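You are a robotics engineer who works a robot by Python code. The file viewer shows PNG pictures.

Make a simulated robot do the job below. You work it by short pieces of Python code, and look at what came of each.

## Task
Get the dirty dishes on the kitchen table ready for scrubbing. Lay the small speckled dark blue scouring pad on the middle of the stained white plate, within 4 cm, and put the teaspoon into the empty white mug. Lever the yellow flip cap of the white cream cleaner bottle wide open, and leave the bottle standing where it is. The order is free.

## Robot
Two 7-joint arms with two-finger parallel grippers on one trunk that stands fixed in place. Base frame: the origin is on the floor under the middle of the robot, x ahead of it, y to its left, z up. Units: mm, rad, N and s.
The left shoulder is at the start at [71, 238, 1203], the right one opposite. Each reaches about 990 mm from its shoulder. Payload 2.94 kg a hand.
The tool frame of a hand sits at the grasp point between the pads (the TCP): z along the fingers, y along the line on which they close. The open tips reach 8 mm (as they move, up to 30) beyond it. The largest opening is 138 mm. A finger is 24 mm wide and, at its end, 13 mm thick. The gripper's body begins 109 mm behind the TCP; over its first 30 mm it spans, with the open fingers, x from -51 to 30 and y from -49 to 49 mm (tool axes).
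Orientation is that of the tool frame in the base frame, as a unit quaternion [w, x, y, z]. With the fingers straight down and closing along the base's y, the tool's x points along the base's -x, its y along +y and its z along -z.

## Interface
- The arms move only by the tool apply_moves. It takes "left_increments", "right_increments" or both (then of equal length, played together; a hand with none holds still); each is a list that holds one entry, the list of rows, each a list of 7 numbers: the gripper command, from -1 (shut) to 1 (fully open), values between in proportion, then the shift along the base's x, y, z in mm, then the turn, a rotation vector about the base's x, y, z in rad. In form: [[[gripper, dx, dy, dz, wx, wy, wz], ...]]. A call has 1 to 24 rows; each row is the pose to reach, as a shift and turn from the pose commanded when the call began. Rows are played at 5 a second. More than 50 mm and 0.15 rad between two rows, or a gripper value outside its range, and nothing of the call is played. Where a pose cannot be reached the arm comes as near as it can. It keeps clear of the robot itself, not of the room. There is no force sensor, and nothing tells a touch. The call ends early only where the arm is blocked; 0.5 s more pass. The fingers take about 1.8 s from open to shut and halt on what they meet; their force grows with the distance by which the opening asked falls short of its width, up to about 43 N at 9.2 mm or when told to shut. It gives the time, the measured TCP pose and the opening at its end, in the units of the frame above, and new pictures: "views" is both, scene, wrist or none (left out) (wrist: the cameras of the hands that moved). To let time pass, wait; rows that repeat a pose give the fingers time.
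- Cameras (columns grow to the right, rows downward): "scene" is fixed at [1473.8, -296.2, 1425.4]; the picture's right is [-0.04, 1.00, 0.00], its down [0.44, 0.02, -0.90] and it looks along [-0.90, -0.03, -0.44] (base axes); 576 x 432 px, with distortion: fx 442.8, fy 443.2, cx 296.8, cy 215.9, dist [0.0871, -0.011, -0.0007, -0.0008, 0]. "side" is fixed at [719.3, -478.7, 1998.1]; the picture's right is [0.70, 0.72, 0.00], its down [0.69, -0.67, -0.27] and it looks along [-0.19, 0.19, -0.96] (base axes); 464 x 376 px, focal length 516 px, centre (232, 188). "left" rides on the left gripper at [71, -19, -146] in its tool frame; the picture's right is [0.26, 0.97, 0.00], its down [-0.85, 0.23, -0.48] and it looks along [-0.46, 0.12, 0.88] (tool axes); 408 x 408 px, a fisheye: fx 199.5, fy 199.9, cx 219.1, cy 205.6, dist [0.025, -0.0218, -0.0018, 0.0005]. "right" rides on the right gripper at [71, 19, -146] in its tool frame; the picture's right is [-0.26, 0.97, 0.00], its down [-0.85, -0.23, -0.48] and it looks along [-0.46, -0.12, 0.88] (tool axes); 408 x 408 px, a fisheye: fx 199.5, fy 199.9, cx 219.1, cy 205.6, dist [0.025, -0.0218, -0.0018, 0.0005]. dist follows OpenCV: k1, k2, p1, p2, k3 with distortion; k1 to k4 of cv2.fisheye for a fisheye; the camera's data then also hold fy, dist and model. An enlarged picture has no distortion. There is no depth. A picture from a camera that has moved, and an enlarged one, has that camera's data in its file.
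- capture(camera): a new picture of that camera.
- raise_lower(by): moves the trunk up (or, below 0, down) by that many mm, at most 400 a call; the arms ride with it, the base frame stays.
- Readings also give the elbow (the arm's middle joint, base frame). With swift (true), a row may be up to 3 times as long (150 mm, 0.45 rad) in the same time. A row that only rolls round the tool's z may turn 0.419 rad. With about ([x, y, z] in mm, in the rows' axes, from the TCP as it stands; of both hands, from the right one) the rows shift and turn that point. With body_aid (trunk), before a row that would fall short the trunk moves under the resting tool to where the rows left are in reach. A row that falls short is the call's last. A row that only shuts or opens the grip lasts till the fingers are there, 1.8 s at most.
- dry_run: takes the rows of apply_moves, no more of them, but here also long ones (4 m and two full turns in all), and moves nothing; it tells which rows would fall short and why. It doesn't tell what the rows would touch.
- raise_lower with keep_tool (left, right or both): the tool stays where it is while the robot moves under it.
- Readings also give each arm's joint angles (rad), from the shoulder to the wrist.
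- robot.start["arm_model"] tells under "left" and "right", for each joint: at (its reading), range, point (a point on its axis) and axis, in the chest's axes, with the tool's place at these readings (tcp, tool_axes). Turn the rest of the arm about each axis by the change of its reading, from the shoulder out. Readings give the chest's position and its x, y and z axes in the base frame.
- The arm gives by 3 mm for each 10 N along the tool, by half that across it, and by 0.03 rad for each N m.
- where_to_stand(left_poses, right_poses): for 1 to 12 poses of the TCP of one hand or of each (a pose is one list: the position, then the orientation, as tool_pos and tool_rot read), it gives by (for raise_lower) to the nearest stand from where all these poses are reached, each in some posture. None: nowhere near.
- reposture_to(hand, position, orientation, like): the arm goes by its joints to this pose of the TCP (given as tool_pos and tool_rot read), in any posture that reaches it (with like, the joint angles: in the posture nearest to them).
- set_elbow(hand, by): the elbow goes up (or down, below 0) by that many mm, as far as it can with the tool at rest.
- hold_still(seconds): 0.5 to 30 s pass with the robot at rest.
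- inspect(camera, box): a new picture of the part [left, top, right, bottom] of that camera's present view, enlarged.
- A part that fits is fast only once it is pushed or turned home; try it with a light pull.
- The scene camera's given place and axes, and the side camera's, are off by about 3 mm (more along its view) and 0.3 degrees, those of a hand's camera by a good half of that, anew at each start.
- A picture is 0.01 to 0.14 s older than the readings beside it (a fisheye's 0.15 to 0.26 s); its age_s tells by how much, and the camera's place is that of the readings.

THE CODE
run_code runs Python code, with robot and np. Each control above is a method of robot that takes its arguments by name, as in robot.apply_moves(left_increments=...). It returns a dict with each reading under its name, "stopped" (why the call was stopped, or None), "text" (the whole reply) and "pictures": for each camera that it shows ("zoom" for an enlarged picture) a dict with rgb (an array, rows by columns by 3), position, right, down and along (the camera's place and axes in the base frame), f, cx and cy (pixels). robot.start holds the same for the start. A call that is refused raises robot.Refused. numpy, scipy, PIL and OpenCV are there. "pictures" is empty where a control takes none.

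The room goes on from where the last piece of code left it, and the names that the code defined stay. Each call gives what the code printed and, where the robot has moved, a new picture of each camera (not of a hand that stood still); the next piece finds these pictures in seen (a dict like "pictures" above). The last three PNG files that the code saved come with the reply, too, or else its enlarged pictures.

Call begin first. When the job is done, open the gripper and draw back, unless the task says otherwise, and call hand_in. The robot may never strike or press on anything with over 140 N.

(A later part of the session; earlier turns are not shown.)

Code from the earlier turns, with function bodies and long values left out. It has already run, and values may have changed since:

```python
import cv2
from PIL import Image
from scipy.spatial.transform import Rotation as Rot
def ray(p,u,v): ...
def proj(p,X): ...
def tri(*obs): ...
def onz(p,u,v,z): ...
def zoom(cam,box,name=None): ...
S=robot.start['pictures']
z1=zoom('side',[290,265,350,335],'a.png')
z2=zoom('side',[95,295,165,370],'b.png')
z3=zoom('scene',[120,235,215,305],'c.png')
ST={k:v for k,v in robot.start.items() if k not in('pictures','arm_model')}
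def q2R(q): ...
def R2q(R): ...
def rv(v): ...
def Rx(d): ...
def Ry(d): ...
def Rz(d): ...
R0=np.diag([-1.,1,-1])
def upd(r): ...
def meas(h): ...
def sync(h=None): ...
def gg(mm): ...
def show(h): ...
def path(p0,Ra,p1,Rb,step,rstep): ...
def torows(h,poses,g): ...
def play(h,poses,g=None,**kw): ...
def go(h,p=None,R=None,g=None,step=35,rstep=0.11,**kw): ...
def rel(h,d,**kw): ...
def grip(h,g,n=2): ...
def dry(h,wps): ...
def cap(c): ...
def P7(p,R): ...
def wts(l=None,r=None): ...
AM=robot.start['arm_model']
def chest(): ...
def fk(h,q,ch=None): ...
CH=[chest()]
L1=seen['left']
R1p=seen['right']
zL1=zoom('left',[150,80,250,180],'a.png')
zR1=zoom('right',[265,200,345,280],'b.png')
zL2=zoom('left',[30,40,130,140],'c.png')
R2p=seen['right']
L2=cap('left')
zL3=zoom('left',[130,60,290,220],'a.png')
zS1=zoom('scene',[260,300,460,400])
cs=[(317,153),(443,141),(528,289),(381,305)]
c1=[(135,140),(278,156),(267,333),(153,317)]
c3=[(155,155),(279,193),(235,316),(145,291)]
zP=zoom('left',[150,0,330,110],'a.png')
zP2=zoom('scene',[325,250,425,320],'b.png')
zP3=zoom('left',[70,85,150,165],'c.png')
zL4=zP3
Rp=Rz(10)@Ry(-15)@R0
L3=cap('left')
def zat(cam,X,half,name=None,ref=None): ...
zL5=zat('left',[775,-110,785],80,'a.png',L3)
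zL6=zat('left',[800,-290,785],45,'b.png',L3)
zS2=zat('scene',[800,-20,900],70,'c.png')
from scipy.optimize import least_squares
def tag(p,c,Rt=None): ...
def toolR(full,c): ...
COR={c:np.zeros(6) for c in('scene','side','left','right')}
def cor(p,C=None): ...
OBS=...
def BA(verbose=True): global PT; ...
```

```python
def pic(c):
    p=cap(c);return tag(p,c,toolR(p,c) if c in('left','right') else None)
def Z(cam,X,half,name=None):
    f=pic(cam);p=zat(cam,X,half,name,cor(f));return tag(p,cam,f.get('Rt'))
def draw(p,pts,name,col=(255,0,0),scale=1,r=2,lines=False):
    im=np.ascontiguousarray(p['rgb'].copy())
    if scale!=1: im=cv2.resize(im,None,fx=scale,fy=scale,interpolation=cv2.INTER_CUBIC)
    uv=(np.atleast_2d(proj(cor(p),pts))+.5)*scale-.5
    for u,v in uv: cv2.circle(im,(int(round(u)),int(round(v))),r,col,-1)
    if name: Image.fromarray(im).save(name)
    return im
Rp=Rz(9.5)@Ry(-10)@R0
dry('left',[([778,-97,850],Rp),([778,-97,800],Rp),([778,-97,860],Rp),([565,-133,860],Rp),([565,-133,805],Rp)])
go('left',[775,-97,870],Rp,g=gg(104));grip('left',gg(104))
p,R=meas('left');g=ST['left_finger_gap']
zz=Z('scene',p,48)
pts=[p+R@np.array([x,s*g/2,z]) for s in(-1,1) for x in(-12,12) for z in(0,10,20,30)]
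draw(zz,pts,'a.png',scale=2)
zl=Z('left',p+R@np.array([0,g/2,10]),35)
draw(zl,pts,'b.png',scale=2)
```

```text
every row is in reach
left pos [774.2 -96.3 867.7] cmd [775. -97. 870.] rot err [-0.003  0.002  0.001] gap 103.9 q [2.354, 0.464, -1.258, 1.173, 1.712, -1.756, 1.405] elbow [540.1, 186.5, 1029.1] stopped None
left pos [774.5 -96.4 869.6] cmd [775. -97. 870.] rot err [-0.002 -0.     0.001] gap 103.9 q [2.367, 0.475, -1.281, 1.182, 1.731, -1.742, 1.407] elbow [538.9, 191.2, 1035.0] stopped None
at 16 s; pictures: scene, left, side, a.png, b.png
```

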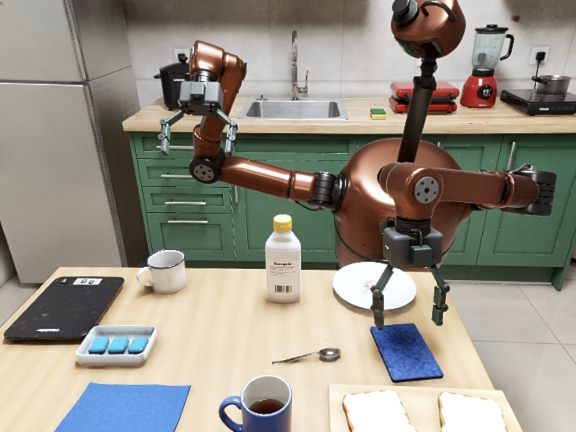

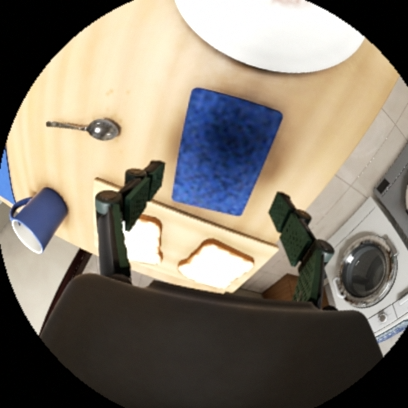

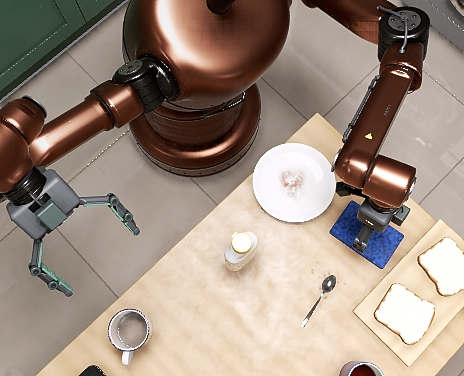

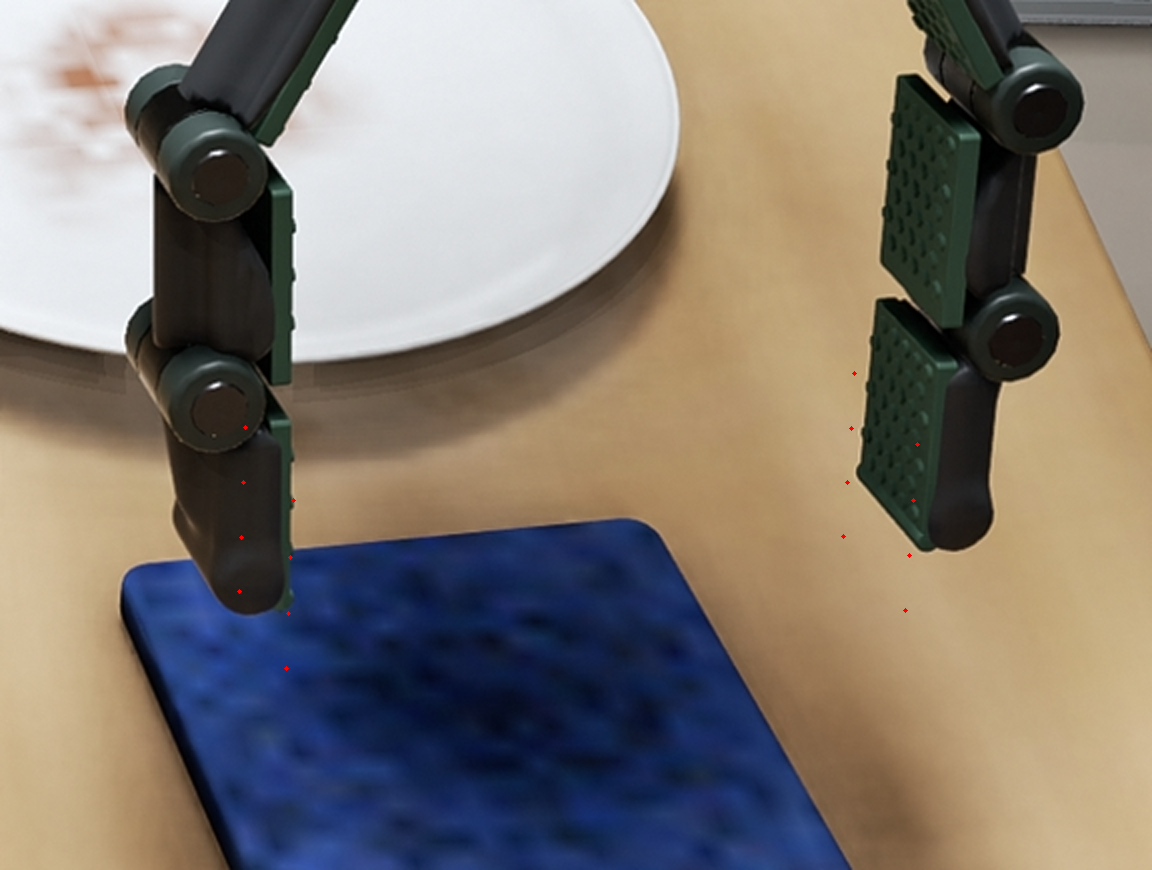

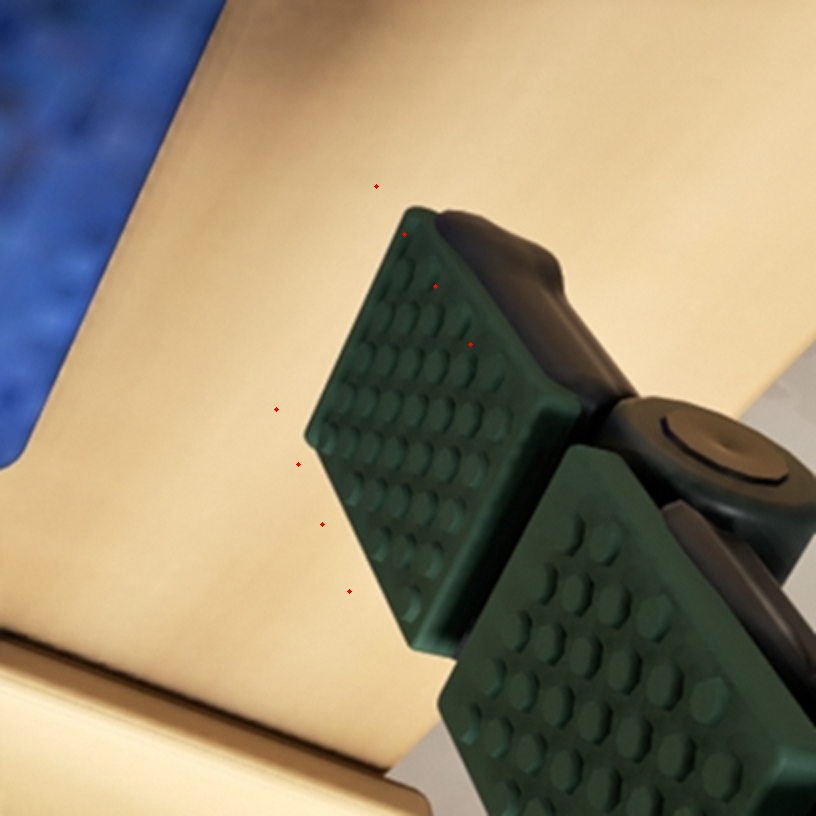

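```python
def fitcircle(obs,x0):
    def res(x):
        return np.array([np.hypot(*(onz(cor(p),u,v,x[2])[:2]-x[:2]))-x[3] for p,u,v in obs])
    s=least_squares(res,x0);return s.x,s.fun
obs=[(zP2,46,200),(zP2,235,86),(zP2,525,250),(zP2,330,359),(zP2,100,120),(zP2,140,319),(zP2,450,330),(zP2,440,135),
(zL1,215,100),(zL1,60,2),(zL1,362,2),(zL3,275,143),(zL3,99,2),(zL3,406,85),(zP,21,70),(zP,214,35),(zP,103,228),(zL5,225,2),(zL5,378,146)]
PL,f=fitcircle(obs,[563,-135,800,95]);print(PL,f.round(1))
for t in(0,4,7):
    Rp=Rz(9.5)@Ry(-t)@R0
    dry('left',[([778,-97,850],Rp),([778,-97,805],Rp),([778,-97,860],Rp),([670,-115,860],Rp),([565,-133,860],Rp),([565,-133,815],Rp)])
```

```text
[ 571.22  -131.478  802.176   98.814] [-0.1  0.5  1.2  0.3  0.4  1.2 -1.6 -0.2 -0.5 -1.1  0.1  0.1 -0.   1.2  0.3 -1.7 -0.3 -0.3  0.4]
every row is in reach
every row is in reach
every row is in reach
at 16 s; pictures: scene, side
```

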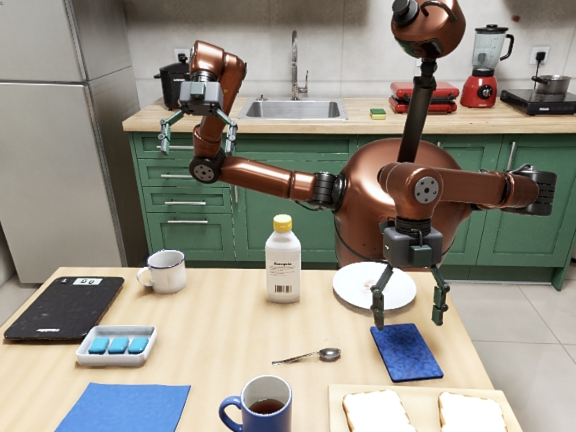

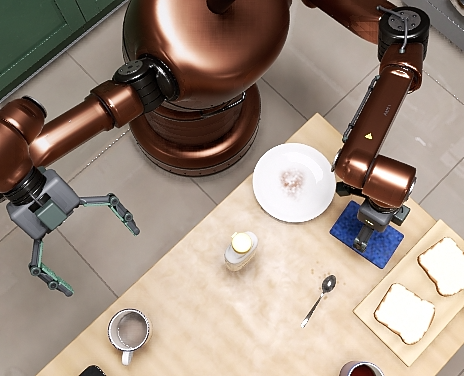

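```python
Rp=Rz(9.5)@Ry(-2)@R0
go('left',[777.5,-96.8,835],Rp,g=gg(112),step=15)
go('left',[777.5,-96.8,810],step=8);grip('left',gg(112),1)
p,R=meas('left')
zz=Z('scene',[778,-97,800],48,'a.png')
zl=Z('left',[778,-97,785],85,'b.png')
```

```text
left pos [775.8 -96.8 834.1] cmd [777.5 -96.8 835. ] rot err [-0.003  0.001 -0.002] gap 112.1 q [2.313, 0.422, -1.255, 1.049, 1.785, -1.773, 1.332] elbow [545.5, 176.0, 1009.9] stopped None
left pos [776.5 -95.7 809.2] cmd [777.5 -96.8 810. ] rot err [-0.001  0.001  0.002] gap 112.1 q [2.274, 0.436, -1.262, 1.103, 1.765, -1.742, 1.356] elbow [552.1, 183.9, 997.9] stopped None
left pos [776.4 -95.8 809.2] cmd [777.5 -96.8 810. ] rot err [-0.001  0.001  0.002] gap 112.1 q [2.274, 0.436, -1.262, 1.103, 1.766, -1.742, 1.356] elbow [552.1, 183.9, 997.9] stopped None
at 18 s; pictures: scene, left, side, a.png, b.png
```

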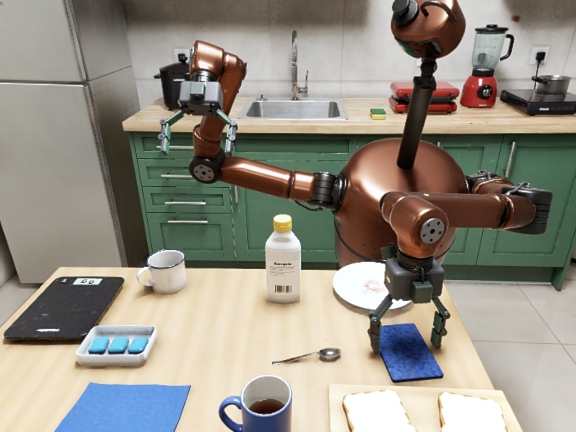

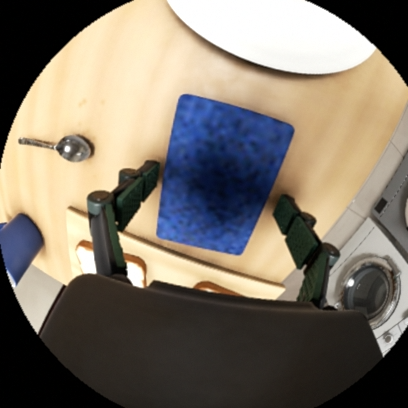

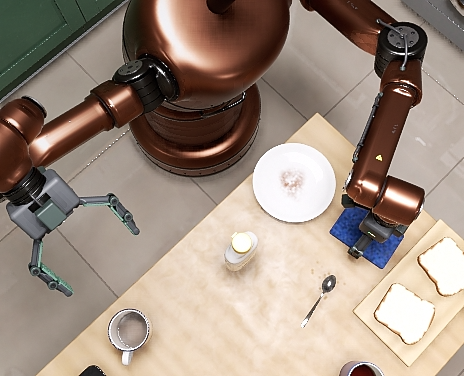

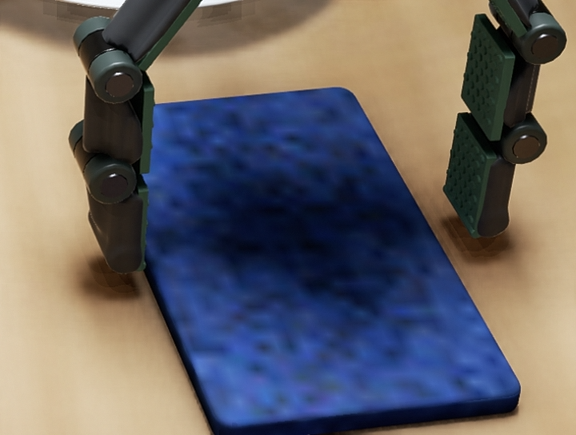

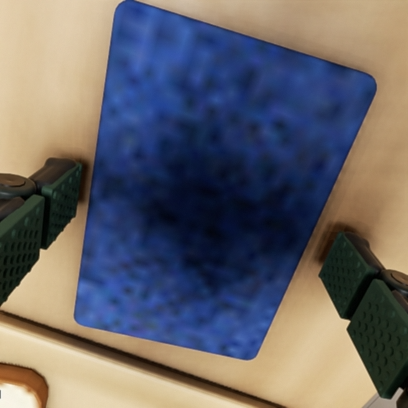

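```python
go('left',[778.5,-97.8,809],g=gg(106))
for z in (807,805.5,804,802.5,801):
    go('left',[778.5,-97.8,z])
    if meas('left')[0][2]-z>0.5: break
zz=Z('scene',[778,-97,800],48,'a.png')
```

```text
left pos [777.7 -96.6 808.8] cmd [778.5 -97.8 809. ] rot err [-0.001  0.001  0.002] gap 106.0 q [2.274, 0.426, -1.264, 1.086, 1.763, -1.744, 1.347] elbow [551.7, 184.1, 995.7] stopped None
left pos [777.8 -96.9 806.2] cmd [778.5 -97.8 807. ] rot err [-0.001  0.001  0.002] gap 106.0 q [2.269, 0.429, -1.264, 1.096, 1.761, -1.738, 1.354] elbow [554.1, 180.2, 994.5] stopped None
left pos [777.9 -96.8 806.1] cmd [778.5 -97.8 805.5] rot err [-0.001  0.001  0.002] gap 106.0 q [2.269, 0.429, -1.264, 1.096, 1.761, -1.738, 1.353] elbow [554.1, 180.2, 994.5] stopped None
at 20 s; pictures: scene, left, side, a.png
```

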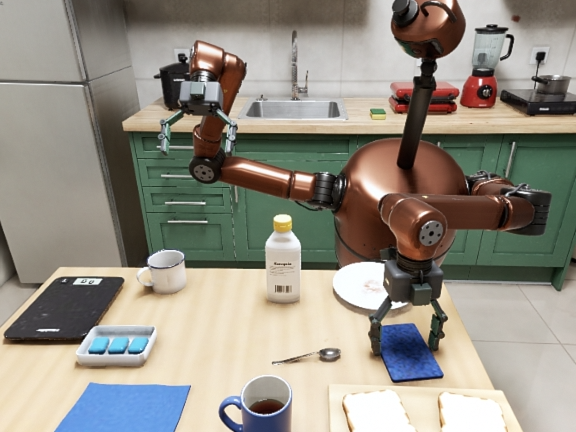

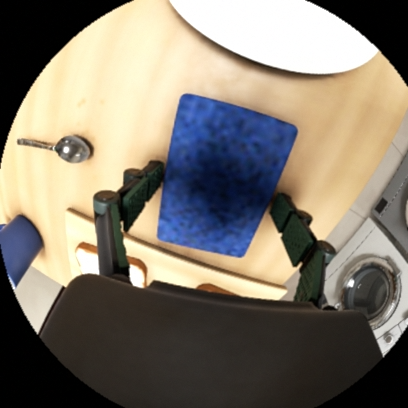

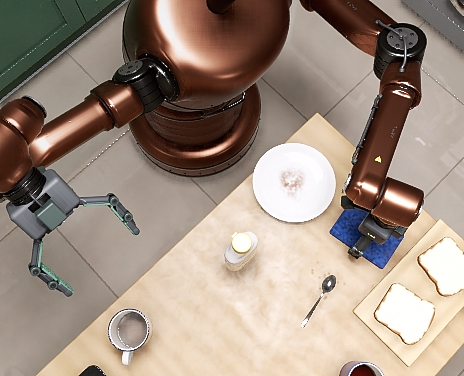

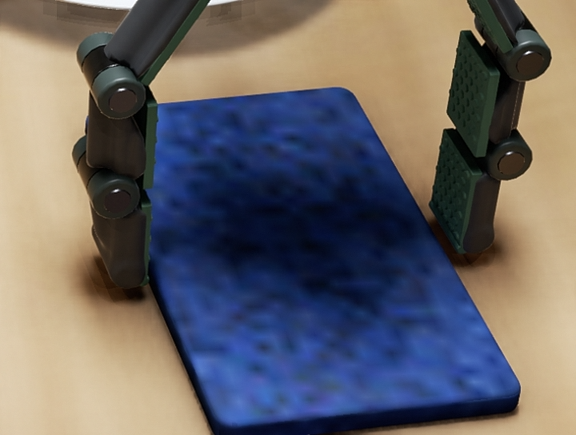

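```python
for z in (804,802.5):
    go('left',[778.5,-97.8,z])
zz=Z('scene',[778,-97,800],48,'a.png')
```

```text
left pos [777.2 -96.2 803.7] cmd [778.5 -97.8 804. ] rot err [-0.001  0.001  0.002] gap 106.0 q [2.267, 0.429, -1.264, 1.098, 1.759, -1.737, 1.354] elbow [551.8, 180.3, 991.9] stopped None
left pos [777.5 -96.9 801.9] cmd [778.5 -97.8 802.5] rot err [-0.001  0.003  0.   ] gap 106.0 q [2.264, 0.429, -1.265, 1.098, 1.758, -1.735, 1.354] elbow [552.2, 183.8, 987.8] stopped None
at 21 s; pictures: scene, left, side, a.png
```

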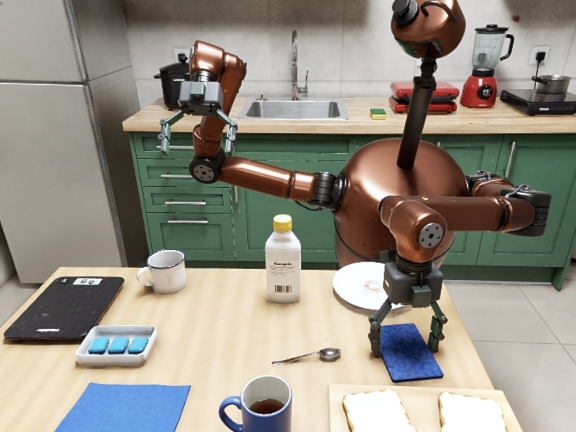

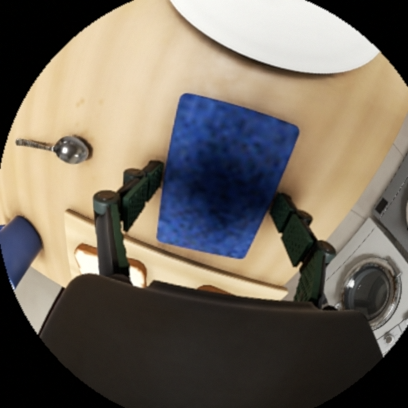

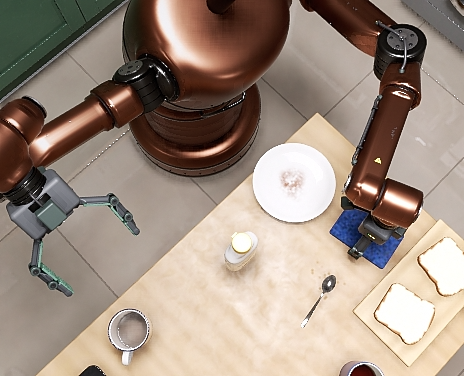

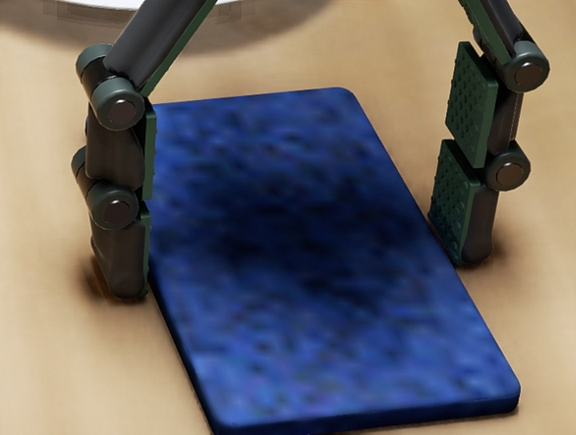

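```python
go('left',[778.5,-97.8,804])
grip('left',gg(94),3)
zz=Z('scene',[778,-97,800],48,'a.png')
rel('left',[0,0,20],step=7)
zz=Z('scene',[778,-97,800],48,'b.png')
```

```text
left pos [777.1 -96.3 803.2] cmd [778.5 -97.8 804. ] rot err [-0.001  0.001  0.   ] gap 106.0 q [2.265, 0.429, -1.264, 1.101, 1.758, -1.735, 1.356] elbow [554.3, 183.6, 991.4] stopped None
left pos [776.8 -95.2 804.1] cmd [778.5 -97.8 804. ] rot err [-0.001  0.001  0.   ] gap 94.3 q [2.265, 0.431, -1.264, 1.1, 1.759, -1.738, 1.356] elbow [554.3, 183.6, 991.4] stopped None
left pos [776.7 -96.8 822.8] cmd [778.5 -97.8 824. ] rot err [0.001 0.001 0.002] gap 94.3 q [2.292, 0.421, -1.248, 1.059, 1.766, -1.768, 1.339] elbow [551.8, 178.0, 1003.3] stopped None
at 24 s; pictures: scene, left, side, a.png, b.png
```

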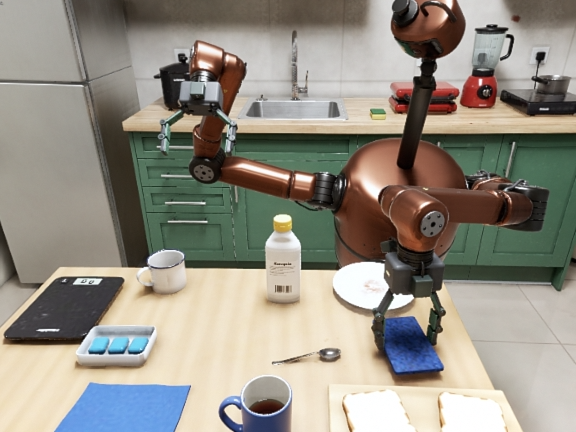

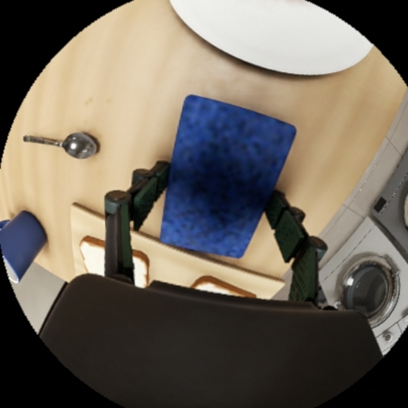

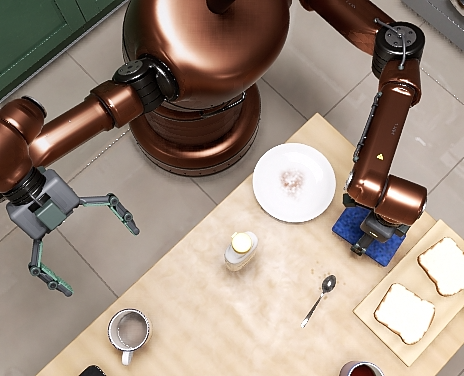

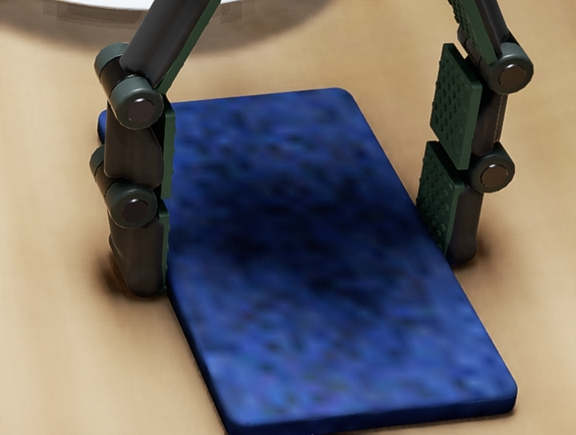

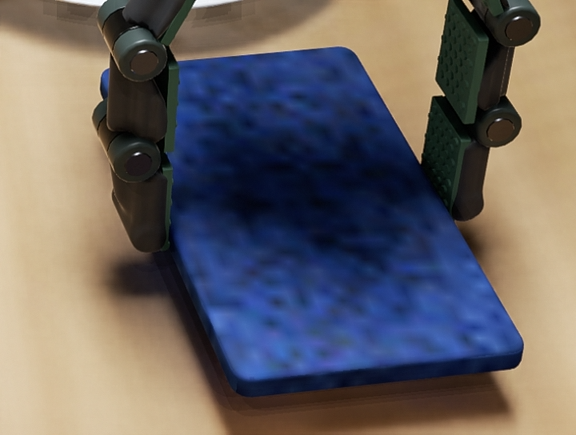

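```python
rel('left',[0,0,35],step=12)
go('left',[572,-131.5,855],step=20)
go('left',[572,-131.5,824],step=8)
zz=Z('scene',[571,-131,810],55,'a.png')
zl=Z('left',[571,-131,800],120,'b.png')
```

```text
left pos [777.5 -95.7 859.4] cmd [778.5 -97.8 859. ] rot err [0.001 0.001 0.002] gap 94.3 q [2.367, 0.398, -1.255, 0.96, 1.805, -1.812, 1.29] elbow [537.4, 161.4, 1023.1] stopped None
left pos [ 569.4 -130.   854.7] cmd [ 572.  -131.5  855. ] rot err [-0.001 -0.003  0.002] gap 94.3 q [2.409, 0.567, -1.176, 1.733, 2.004, -1.703, 1.929] elbow [535.3, 221.1, 1052.0] stopped None
left pos [ 571.4 -129.3  823.6] cmd [ 572.  -131.5  824. ] rot err [0.001 0.003 0.002] gap 95.3 q [2.365, 0.565, -1.201, 1.778, 1.965, -1.665, 1.946] elbow [539.6, 227.4, 1035.9] stopped None
at 29 s; pictures: scene, left, side, a.png, b.png
```

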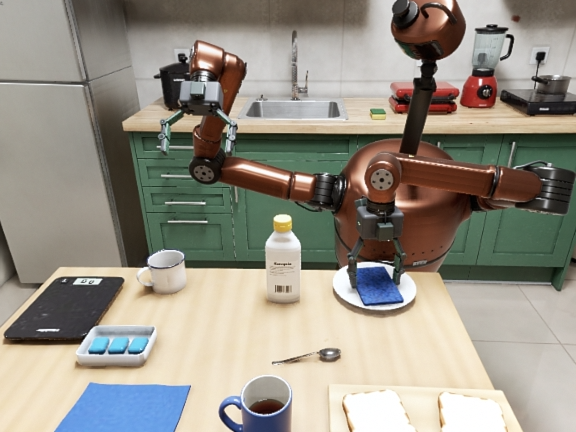

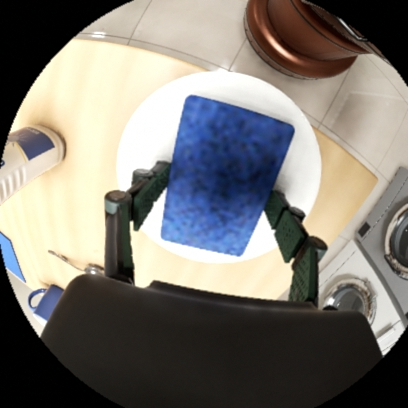

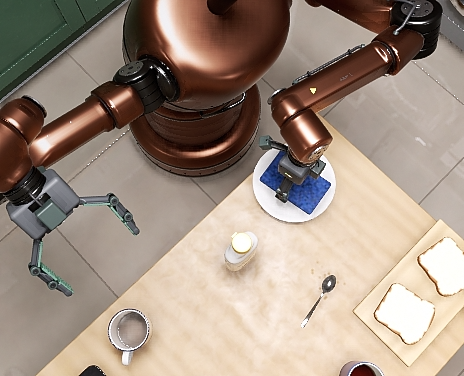

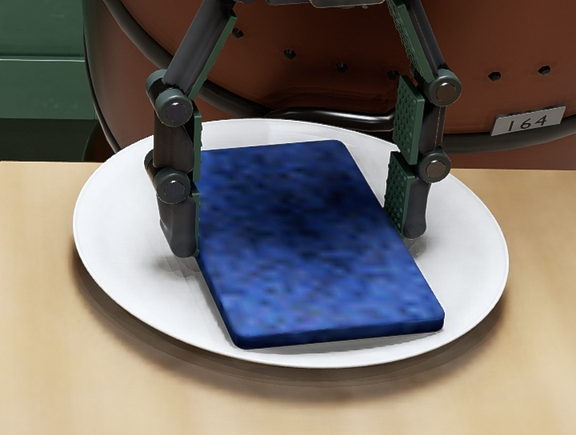

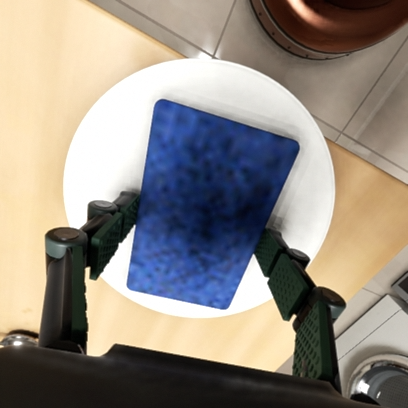

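```python
go('left',[572,-132.5,819.5],step=3)
grip('left',gg(110),3)
go('left',[572,-132.5,870],step=12)
go('left',[560,-120,940],Rz(-20)@Ry(-20)@R0,step=25)
zz=Z('scene',[571,-131,810],55,'a.png')
```

```text
left pos [ 571.1 -131.9  821.3] cmd [ 572.  -132.5  819.5] rot err [-0.001 -0.001  0.002] gap 94.6 q [2.361, 0.562, -1.203, 1.782, 1.958, -1.662, 1.948] elbow [539.7, 221.9, 1034.1] stopped None
left pos [ 571.7 -130.9  819.2] cmd [ 572.  -132.5  819.5] rot err [ 0.001 -0.001  0.   ] gap 110.4 q [2.36, 0.562, -1.204, 1.782, 1.957, -1.66, 1.95] elbow [542.8, 223.7, 1033.9] stopped None
left pos [ 571.2 -132.3  869.2] cmd [ 572.  -132.5  870. ] rot err [-0.001 -0.001  0.002] gap 110.4 q [2.421, 0.56, -1.152, 1.702, 2.018, -1.737, 1.92] elbow [533.8, 217.8, 1056.8] stopped None
left pos [ 560.  -118.3  940.2] cmd [ 560. -120.  940.] rot err [-0.003  0.003 -0.004] gap 110.4 q [2.473, 0.674, -1.045, 1.927, 1.852, -1.721, 1.531] elbow [518.3, 255.4, 1087.2] stopped None
at 34 s; pictures: scene, left, side, a.png
```

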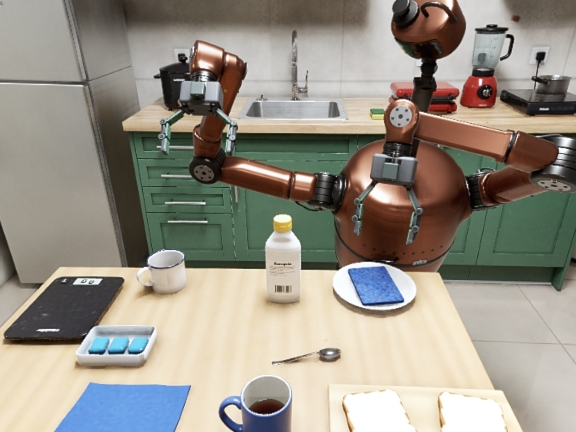

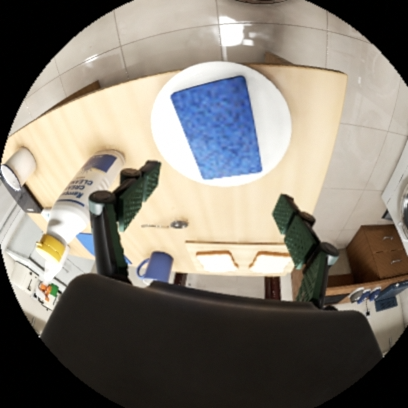

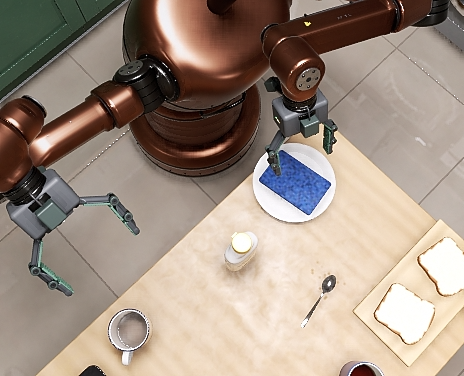

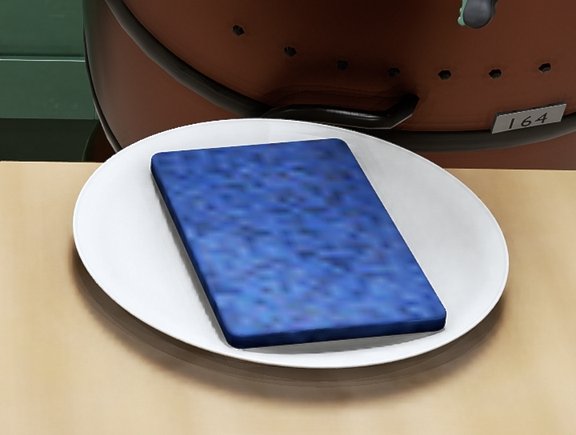

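```python
L4=pic('left')
zb_s=Z('scene',[612,-350,900],60)
zc_s=Z('scene',[612,-350,975],25,'a.png')
zc_l=Z('left',[612,-350,975],28,'b.png')
zc_d=Z('side',[612,-350,975],25,'c.png')
obs=[(z2,122,175),(z2,230,68),(z2,335,175),(z2,228,282),(z2,155,98),(z2,303,250),(z2,303,98),(z2,153,250),
(z3,159,168),(z3,391,132),(z3,295,88),(z3,250,211),(z3,200,113),(z3,350,185)]
MUG,f=fitcircle(obs,[560,-637,855,42]);print(MUG,f.round(1))
print('blue mug',onz(cor(S['scene']),266,396,875),onz(cor(S['side']),361,384,875))
print('spray',tri((cor(R2p),156,195),(cor(S['left']),42,188)),tri((cor(R2p),162,240),(cor(S['left']),18,206)))
```

```text
[ 560.253 -634.806  859.075   44.851] [ 0.  -0.4  0.8 -1.6  0.9  0.3 -0.7 -2.3  0.4 -1.6  0.9  1.9  1.2  0.1]
blue mug [ 980.146 -354.404  875.   ] [ 973.129 -363.521  875.   ]
spray (array([ 997.061, -871.521,  833.221]), array([3.191, 3.191])) (array([ 992.257, -862.837, 1019.748]), array([1.868, 1.868]))
at 34 s; pictures: a.png, b.png, c.png
```

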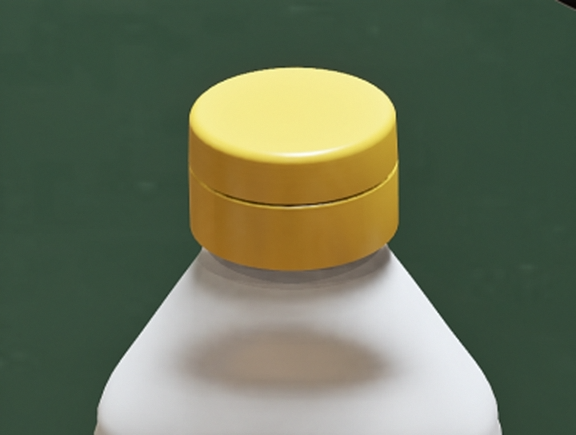

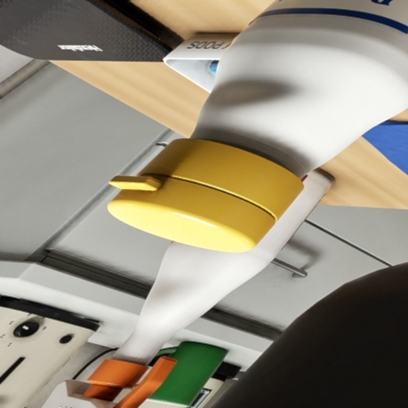

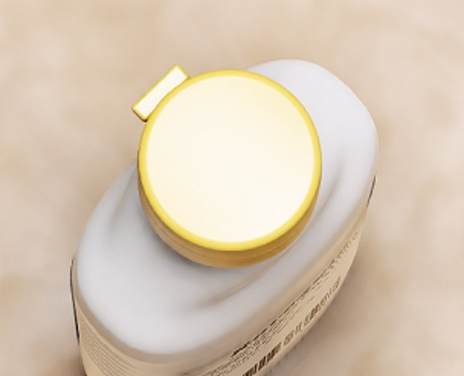

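```python
obs=[(zc_s,190,113),(zc_s,396,113),(zc_s,294,67),(zc_s,294,160),(zc_d,140,160),(zc_d,320,160),(zc_d,230,70),(zc_d,230,250),(zc_l,107,208),(zc_l,255,246),(zc_l,200,245)]
CAP,f=fitcircle(obs,[612,-350,995,20]);print(CAP,f.round(1))
print('lip corners',tri((cor(zc_l),109,182),(cor(zc_d),133,108)),tri((cor(zc_l),143,184),(cor(zc_d),177,66)))
def ik(h,p,R,q0,ch=None,elbow=None,w=0.02):
    rg=np.array(AM[h]['range'])
    def res(q):
        P,Rr,pts=fk(h,q,ch)
        r=list(P-p)+list(300*Rot.from_matrix(Rr@R.T).as_rotvec())
        if elbow is not None: r+=list(w*(pts[3]-elbow))
        else: r+=list(0.5*(q-q0))
        return r
    s=least_squares(res,np.clip(q0,rg[:,0]+1e-3,rg[:,1]-1e-3),bounds=(rg[:,0],rg[:,1]))
    P,Rr,pts=fk(h,s.x,ch)
    return s.x,np.linalg.norm(s.fun[:6]),pts
def segd(a,b,c,d):
    t=np.linspace(0,1,40)[:,None];A=a+(b-a)*t;B=c+(d-c)*t
    return np.min(np.linalg.norm(A[:,None]-B[None],axis=2))
def clear(pts,tcp):
    ch=list(pts[1:])+[tcp]
    return [round(segd(ch[i],ch[i+1],np.array([612,-350,790.]),np.array([612,-350,985.]))) for i in range(len(ch)-1)]
q0=np.array(ST['right_joint angles'])
for ci in (1,2,3):
  for t in (0,10):
    Rs=Rz(10.7)@Ry(-t)@Rz(-90)@R0;tp=np.array([811,-320,813.])
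    for el in ([450,-400,1400],[450,-700,1200]):
        q,e,pts=ik('right',tp,Rs,np.array([2,0.5,1.2,1.1,-1.7,-1.7,0]),CH[ci],np.array(el))
        print(ci,t,q.round(2),round(e,1),pts[3].round(),pts[5].round(),clear(pts,tp))
        q,e,pts=ik('right',tp,Rs,q0,CH[ci],np.array(el))
        print('   ',q.round(2),round(e,1),pts[3].round(),pts[5].round(),clear(pts,tp))
```

```text
[ 607.84  -349.463  995.127   19.557] [-0.1  0.1  0.   0.7 -1.2  0.5 -0.2 -0.1  1.4 -0.9 -0.3]
lip corners (array([ 584.306, -355.918,  990.278]), array([1.206, 1.206])) (array([ 584.393, -342.738,  990.305]), array([1.191, 1.191]))
1 0 [ 1.87  0.25  2.57  0.42 -2.25 -1.4   1.19] 0.1 [ 481. -214. 1109.] [ 811. -320. 1070.] [430, 226, 187, 161, 203, 201]
    [-1.15  2.57  1.15  1.55  1.9  -0.94  2.02] 127.8 [ 334. -474. 1210.] [ 657. -369. 1095.] [496, 379, 275, 120, 82, 80]
1 0 [ 1.87  0.26  2.57  0.41 -2.25 -1.4   1.2 ] 0.4 [ 481. -216. 1108.] [ 812. -320. 1070.] [430, 224, 186, 160, 204, 201]
    [-1.15  2.57  1.15  1.55  1.9  -0.94  2.02] 127.8 [ 334. -474. 1210.] [ 657. -369. 1095.] [496, 379, 275, 120, 82, 80]
1 10 [ 2.01  0.17  2.57  0.8  -2.1  -1.13  0.97] 0.1 [ 470. -169. 1153.] [ 767. -328. 1066.] [444, 285, 227, 157, 168, 168]
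    [-1.15  2.57  1.11  1.58  1.82 -0.8   2.08] 98.3 [ 334. -474. 1209.] [ 652. -367. 1083.] [496, 378, 272, 107, 75, 75]
1 10 [ 2.01  0.17  2.57  0.8  -2.1  -1.14  0.97] 0.3 [ 470. -169. 1153.] [ 767. -328. 1066.] [444, 285, 227, 157, 169, 169]
    [-1.15  2.57  1.11  1.58  1.82 -0.8   2.08] 98.3 [ 334. -474. 1209.] [ 652. -367. 1083.] [496, 378, 272, 107, 75, 75]
2 0 [ 2.26  0.24  2.57  0.79 -2.29 -1.41  1.05] 0.1 [ 499. -168. 1106.] [ 811. -320. 1070.] [391, 246, 209, 175, 203, 201]
    [-1.15  2.57  1.52  1.4   1.85 -1.34  2.  ] 67.7 [ 389. -469. 1088.] [ 727. -349. 1070.] [430, 273, 173, 100, 126, 126]
2 0 [ 2.26  0.24  2.57  0.79 -2.29 -1.41  1.05] 0.3 [ 500. -168. 1106.] [ 811. -320. 1070.] [391, 246, 208, 175, 204, 201]
    [-1.15  2.57  1.52  1.4   1.85 -1.34  2.  ] 67.7 [ 389. -469. 1088.] [ 727. -349. 1070.] [430, 273, 173, 100, 126, 126]
2 10 [ 2.37  0.19  2.57  1.04 -2.17 -1.19  0.89] 0.1 [ 482. -142. 1137.] [ 767. -328. 1066.] [402, 289, 232, 160, 168, 168]
    [-1.15  2.57  1.5   1.43  1.79 -1.23  2.03] 34.6 [ 389. -470. 1087.] [ 725. -344. 1064.] [430, 272, 171, 94, 129, 129]
2 10 [ 2.37  0.19  2.57  1.04 -2.17 -1.19  0.89] 0.3 [ 482. -142. 1137.] [ 767. -329. 1066.] [402, 288, 232, 160, 169, 169]
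    [-1.15  2.57  1.5   1.43  1.79 -1.23  2.03] 34.6 [ 389. -470. 1087.] [ 725. -344. 1064.] [430, 272, 171, 94, 129, 129]
3 0 [ 2.64  0.27  2.57  0.98 -2.41 -1.46  1.  ] 0.1 [ 506. -151. 1084.] [ 811. -320. 1070.] [360, 247, 209, 175, 203, 201]
    [-0.9   2.57  1.63  1.3   1.88 -1.65  2.  ] 30.0 [ 441. -454. 1007.] [ 774. -333. 1066.] [378, 201, 103, 70, 168, 168]
3 0 [ 2.64  0.27  2.57  0.98 -2.41 -1.46  1.  ] 0.2 [ 506. -151. 1084.] [ 811. -320. 1070.] [360, 246, 209, 175, 204, 201]
    [-0.91  2.57  1.64  1.3   1.88 -1.65  2.  ] 30.0 [ 441. -454. 1006.] [ 774. -333. 1066.] [378, 201, 103, 70, 168, 168]
3 10 [ 2.74  0.24  2.57  1.19 -2.31 -1.25  0.89] 0.1 [ 481. -134. 1113.] [ 767. -328. 1066.] [371, 282, 226, 157, 168, 168]
    [-0.71  2.57  1.33  1.34  1.98 -1.43  1.99] 0.6 [ 429. -446. 1040.] [ 766. -328. 1066.] [382, 214, 119, 81, 168, 168]
3 10 [ 2.73  0.24  2.57  1.19 -2.31 -1.25  0.89] 0.3 [ 481. -134. 1113.] [ 767. -329. 1066.] [371, 282, 226, 157, 168, 168]
    [-0.72  2.57  1.35  1.34  1.97 -1.43  1.99] 0.2 [ 430. -447. 1039.] [ 767. -328. 1066.] [381, 213, 118, 80, 168, 168]
at 34 s; pictures: none, as the robot has not moved
```

```python
rng=np.random.default_rng(0)
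def sols(h,p,R,ch=None,n=60,keep=14):
    rg=np.array(AM[h]['range']);out=[]
    for i in range(n):
        qq=rng.uniform(rg[:,0],rg[:,1])
        def res(q):
            P,Rr,pts=fk(h,q,ch)
            return list(P-p)+list(300*Rot.from_matrix(Rr@R.T).as_rotvec())
        s=least_squares(res,qq,bounds=(rg[:,0],rg[:,1]),max_nfev=40)
        if np.linalg.norm(s.fun)<1:
            P,Rr,pts=fk(h,s.x,ch);m=np.min(np.minimum(s.x-rg[:,0],rg[:,1]-s.x))
            out.append((s.x,m,pts))
    out.sort(key=lambda o:-o[1])
    for q,m,pts in out[:keep]: print(q.round(2),round(m,2),pts[3].round(),pts[5].round(),clear(pts,p))
    return out
for ci in (2,3):
    print('trunk',ci)
    o=sols('right',np.array([811,-320,813.]),Rz(10.7)@Ry(-3)@Rz(-90)@R0,CH[ci],n=50)
```

```text
trunk 2
[ 1.94  1.07 -1.53  1.27  1.82 -1.48  1.98] 0.53 [ 458. -437. 1074.] [ 798. -322. 1070.] [379, 198, 115, 97, 193, 192]
[ 1.91  1.07 -1.47  1.27  1.79 -1.51  1.99] 0.5 [ 458. -439. 1067.] [ 798. -322. 1070.] [379, 196, 111, 93, 193, 192]
[ 1.78  1.05 -1.25  1.28  1.66 -1.61  2.01] 0.4 [ 462. -444. 1035.] [ 798. -322. 1070.] [377, 184, 94, 78, 193, 192]
[ 1.79  1.01 -1.28  0.84 -1.49  1.62 -1.53] 0.39 [ 470. -432. 1032.] [ 798. -323. 1070.] [374, 170, 111, 93, 193, 192]
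[ 1.7   1.03 -1.1   1.28  1.57 -1.68  2.01] 0.32 [ 465. -445. 1012.] [ 797. -323. 1069.] [376, 177, 83, 66, 193, 192]
[ 1.66  0.96 -0.93  0.84 -1.76  1.75 -1.54] 0.26 [ 475. -429.  997.] [ 798. -323. 1070.] [373, 159, 95, 78, 193, 192]
[ 1.95  0.05  1.56  0.84 -1.34 -1.76  0.92] 0.25 [ 511. -139.  999.] [ 798. -322. 1070.] [387, 234, 193, 157, 193, 192]
[ 1.57  0.95 -0.83  1.27  1.39 -1.83  1.99] 0.18 [ 472. -435.  970.] [ 798. -322. 1070.] [374, 164, 61, 44, 193, 192]
[ 2.26  0.17  2.42  0.86 -2.11 -1.4   0.97] 0.15 [ 497. -149. 1100.] [ 798. -322. 1070.] [394, 258, 215, 172, 193, 192]
[ 1.85  0.05  1.3   0.86 -1.1  -1.87  0.96] 0.14 [ 514. -149.  969.] [ 798. -322. 1070.] [384, 224, 182, 150, 193, 192]
[ 2.36  0.25  2.44  1.23  0.99  1.26 -2.5 ] 0.13 [ 484. -167. 1145.] [ 798. -323. 1070.] [398, 275, 197, 160, 193, 192]
[ 2.37  0.85 -2.44  1.17  2.51 -1.13  1.7 ] 0.12 [ 459. -343. 1178.] [ 798. -322. 1070.] [392, 247, 181, 149, 193, 192]
[ 2.39  0.31  2.53  1.21  0.88  1.21 -2.45] 0.03 [ 481. -182. 1158.] [ 798. -323. 1070.] [399, 275, 198, 161, 193, 192]
[ 1.47  0.81 -0.53  1.24  1.14 -1.99  1.93] 0.02 [ 482. -408.  923.] [ 798. -322. 1070.] [372, 143, 38, 20, 193, 192]
trunk 3
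[ 2.21  1.19 -1.57  1.   -1.28  1.68 -1.47] 0.33 [ 482. -453. 1007.] [ 798. -323. 1070.] [338, 167, 114, 96, 193, 192]
[ 2.41  0.09  1.94  1.   -1.8  -1.7   0.82] 0.3 [ 530. -110. 1005.] [ 798. -322. 1070.] [357, 254, 214, 171, 193, 192]
[ 2.41  0.09  1.92  1.   -1.79 -1.71  0.82] 0.3 [ 531. -110. 1003.] [ 798. -322. 1070.] [357, 254, 214, 171, 193, 192]
[ 2.13  1.19 -1.41  1.   -1.37  1.73 -1.45] 0.28 [ 486. -456.  991.] [ 797. -323. 1069.] [336, 165, 111, 92, 192, 191]
[ 2.27  0.06  1.61  1.   -1.52 -1.87  0.81] 0.14 [ 544. -113.  959.] [ 798. -322. 1070.] [351, 247, 209, 168, 193, 192]
[ 2.62  0.21  2.43  1.03 -2.25 -1.46  0.92] 0.13 [ 506. -133. 1076.] [ 798. -322. 1070.] [363, 258, 216, 172, 193, 192]
[ 2.22  0.02  1.53  1.42  1.56  1.92 -2.75] 0.09 [ 544. -104.  939.] [ 798. -323. 1070.] [352, 254, 177, 147, 193, 192]
[ 1.87  1.14 -0.89  1.42  1.59 -1.93  2.11] 0.08 [ 498. -462.  931.] [ 798. -322. 1070.] [331, 160, 70, 55, 193, 192]
[ 2.21  0.06  1.49  1.   -1.41 -1.93  0.81] 0.08 [ 549. -117.  942.] [ 798. -322. 1070.] [349, 241, 206, 166, 193, 192]
[ 2.2   0.02  1.5   1.42  1.58  1.94 -2.75] 0.06 [ 546. -106.  933.] [ 798. -323. 1070.] [351, 252, 176, 146, 193, 192]
[ 1.85  1.13 -0.86  1.42  1.57 -1.95  2.11] 0.06 [ 499. -461.  925.] [ 798. -322. 1070.] [331, 158, 69, 54, 193, 192]
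[ 2.18  0.06  1.42  1.   -1.35 -1.97  0.82] 0.04 [ 551. -120.  932.] [ 798. -322. 1070.] [347, 238, 204, 165, 193, 192]
[ 1.84  1.12 -0.82  1.41  1.55 -1.97  2.11] 0.04 [ 501. -459.  920.] [ 798. -322. 1070.] [330, 155, 68, 53, 193, 192]
[ 2.18  0.06  1.41  1.   -1.34 -1.97  0.82] 0.04 [ 552. -120.  931.] [ 798. -322. 1070.] [347, 237, 204, 165, 193, 192]
at 34 s; pictures: none, as the robot has not moved
```

```python
go('left',[560,60,1000],Rz(-10)@Ry(-30)@R0,g=1)
upd(robot.raise_lower(by=200));sync();print(ST['text'])
q0=np.array(ST['right_joint angles'])
pT=np.array([600,-600,1150.]);RT=Rz(-45)@Ry(-25)@R0
q1,e,pts=ik('right',pT,RT,np.array([1.9,1.2,-1.9,1.7,1.9,-1.3,1.5]))
print(q1,e,pts)
for s in np.linspace(0,1,11):
    P,Rr,pts=fk('right',q0+(q1-q0)*s);print(round(s,1),pts[3].round(),pts[5].round(),P.round())
```

```text
left pos [ 559.7   62.8 1000.1] cmd [ 560.   60. 1000.] rot err [-0.003  0.002 -0.   ] gap 137.9 q [2.527, 1.159, -0.986, 2.224, 1.955, -1.761, 1.548] elbow [442.8, 426.1, 1105.2] stopped None
time: 38.9
left_tool_pos: [557.6, 61.8, 1200.2]
left_tool_rot: [0.257, 0.085, 0.962, -0.023]
left_finger_gap: 137.9
left_joint angles: [2.042, 0.988, -0.848, 2.044, 1.728, -1.847, 1.386]
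left_elbow: [399.2, 401.9, 1255.8]
right_tool_pos: [470.9, -558.7, 1300.8]
right_tool_rot: [0.383, -0.002, 0.924, -0.002]
right_finger_gap: 137.8
right_joint angles: [0.063, 1.785, 1.206, 1.778, 1.751, -1.834, 0.424]
right_elbow: [112.2, -608.9, 1172.5]
trunk travel left (down, up): [-241.0, 493.0]
chest position: [62.8, -0.4, 1070.6]
chest axes: [[0.9848, 0.0001, -0.1736], [0.0, 1.0, 0.0003], [0.1736, -0.0003, 0.9848]]
[ 2.283  1.731 -1.689  1.676  1.581 -1.699  1.119] 0.0006807822496225414 [[  82.137 -174.698 1067.342]
 [ 104.48  -237.926 1098.534]
 [ 123.6   -341.176 1138.479]
 [ 196.518 -572.568 1242.435]
 [ 301.098 -557.259 1287.767]
 [ 523.203 -523.144 1382.882]
 [ 539.678 -539.651 1333.032]]
0.0 [ 114. -608. 1173.] [ 288. -558. 1483.] [ 470. -558. 1301.]
0.1 [ 128. -608. 1170.] [ 322. -561. 1467.] [ 495. -562. 1277.]
0.2 [ 142. -606. 1169.] [ 357. -560. 1453.] [ 519. -563. 1254.]
0.3 [ 157. -604. 1171.] [ 389. -557. 1440.] [ 541. -562. 1233.]
0.4 [ 170. -601. 1176.] [ 420. -551. 1428.] [ 561. -561. 1214.]
0.5 [ 182. -597. 1183.] [ 448. -543. 1418.] [ 578. -560. 1197.]
0.6 [ 191. -592. 1193.] [ 472. -535. 1409.] [ 592. -561. 1183.]
0.7 [ 198. -587. 1204.] [ 492. -528. 1401.] [ 601. -564. 1171.]
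0.8 [ 201. -582. 1216.] [ 507. -523. 1394.] [ 606. -572. 1162.]
0.9 [ 201. -577. 1230.] [ 518. -521. 1388.] [ 605. -583. 1155.]
1.0 [ 197. -573. 1242.] [ 523. -523. 1383.] [ 600. -600. 1150.]
at 39 s; pictures: scene, right, left, side
```

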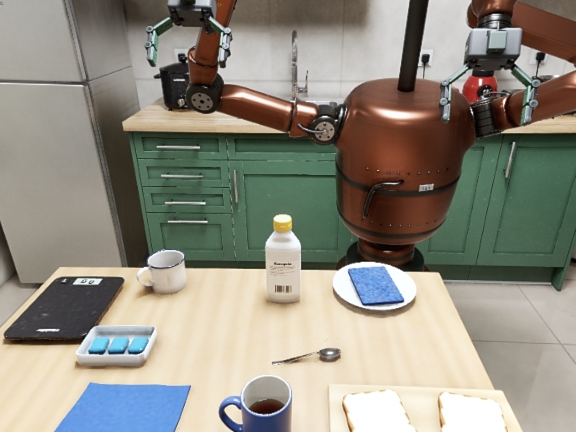

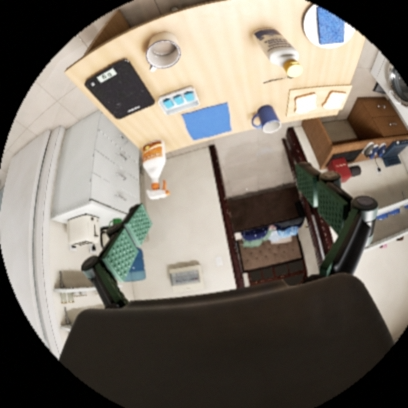

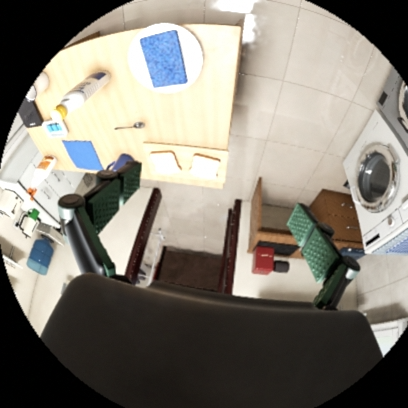

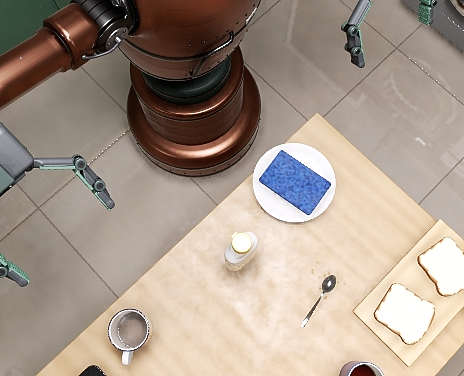

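```python
r=robot.reposture_to(hand='right',position=[float(x) for x in pT],orientation=R2q(RT),like=[float(x) for x in q1]);upd(r);sync();show('right')
upd(robot.raise_lower(by=-100));sync();show('right');show('left');print(chest()[0])
Rs=Rz(10.7)@Ry(-3)@Rz(-90)@R0
dry('right',[([720,-520,1050],Rz(-60)@Ry(-20)@R0),([790,-420,950],Rs),([811,-320,880],Rs),([811,-320,813],Rs)])
```

```text
right pos [ 600.5 -599.5 1150.2] cmd [ 600.5 -599.5 1150.2] rot err [0. 0. 0.] gap 137.8 q [2.185, 1.733, -1.562, 1.679, 1.569, -1.726, 1.115] elbow [201.3, -576.0, 1234.6] stopped None
right pos [ 599.9 -599.5 1052.3] cmd [ 599.9 -599.5 1052.3] rot err [0. 0. 0.] gap 137.8 q [1.602, 1.817, -0.731, 1.773, 1.546, -1.88, 1.14] elbow [226.3, -589.0, 1095.1] stopped None
left pos [ 556.9   61.9 1102.5] cmd [ 556.9   61.9 1102.5] rot err [0. 0. 0.] gap 137.9 q [2.11, 0.97, -0.7, 2.129, 1.775, -1.976, 1.504] elbow [458.2, 396.6, 1141.3] stopped None
[101.8  -1.6 969. ]
every row is in reach
at 47 s; pictures: scene, right, left, side
```

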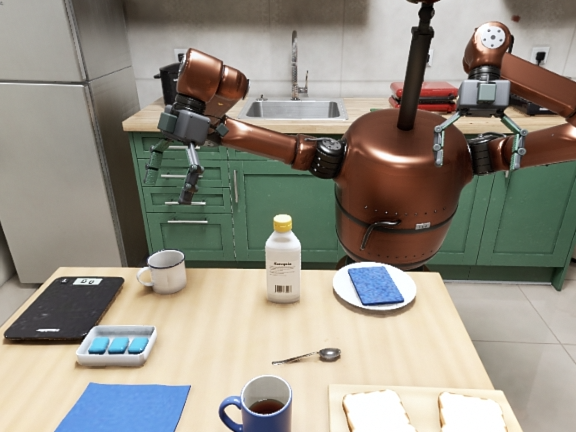

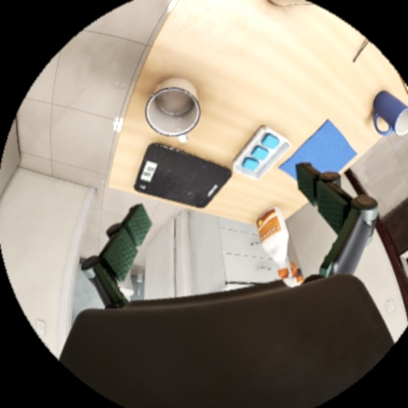

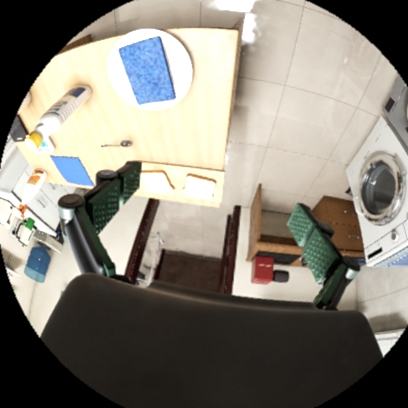

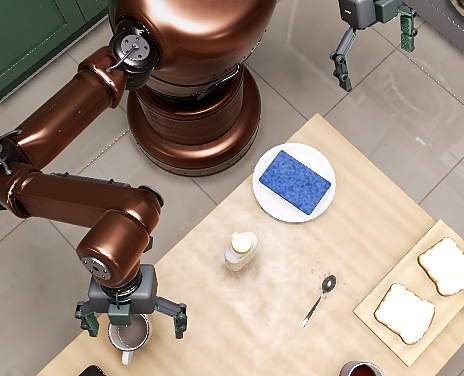

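```python
def clr(h='right'):
    P,Rr,pts=fk(h,ST[h+'_joint angles']);print('clearance from bottle axis',clear(pts,P))
zm_r=Z('right',[560,-635,850],45)
upd(robot.set_elbow(hand='right',by=80));sync('right');show('right')
go('right',[720,-520,1000],Rz(-65)@Ry(-12)@R0,g=gg(40));clr()
```

```text
right pos [ 601.2 -600.  1050.8] cmd [ 601.2 -600.  1050.8] rot err [0. 0. 0.] gap 137.8 q [2.712, 1.847, -1.955, 1.792, 1.571, -1.761, 1.143] elbow [203.9, -583.6, 1127.5] stopped None
right pos [ 717.9 -518.7  998.8] cmd [ 720. -520. 1000.] rot err [ 0.004 -0.002 -0.   ] gap 39.9 q [2.457, 1.381, -1.976, 1.321, 1.873, -1.662, 1.449] elbow [343.6, -496.2, 1183.7] stopped None
clearance from bottle axis [421, 361, 307, 280, 265, 198]
at 51 s; pictures: scene, right, side, 131_zoom.png
```

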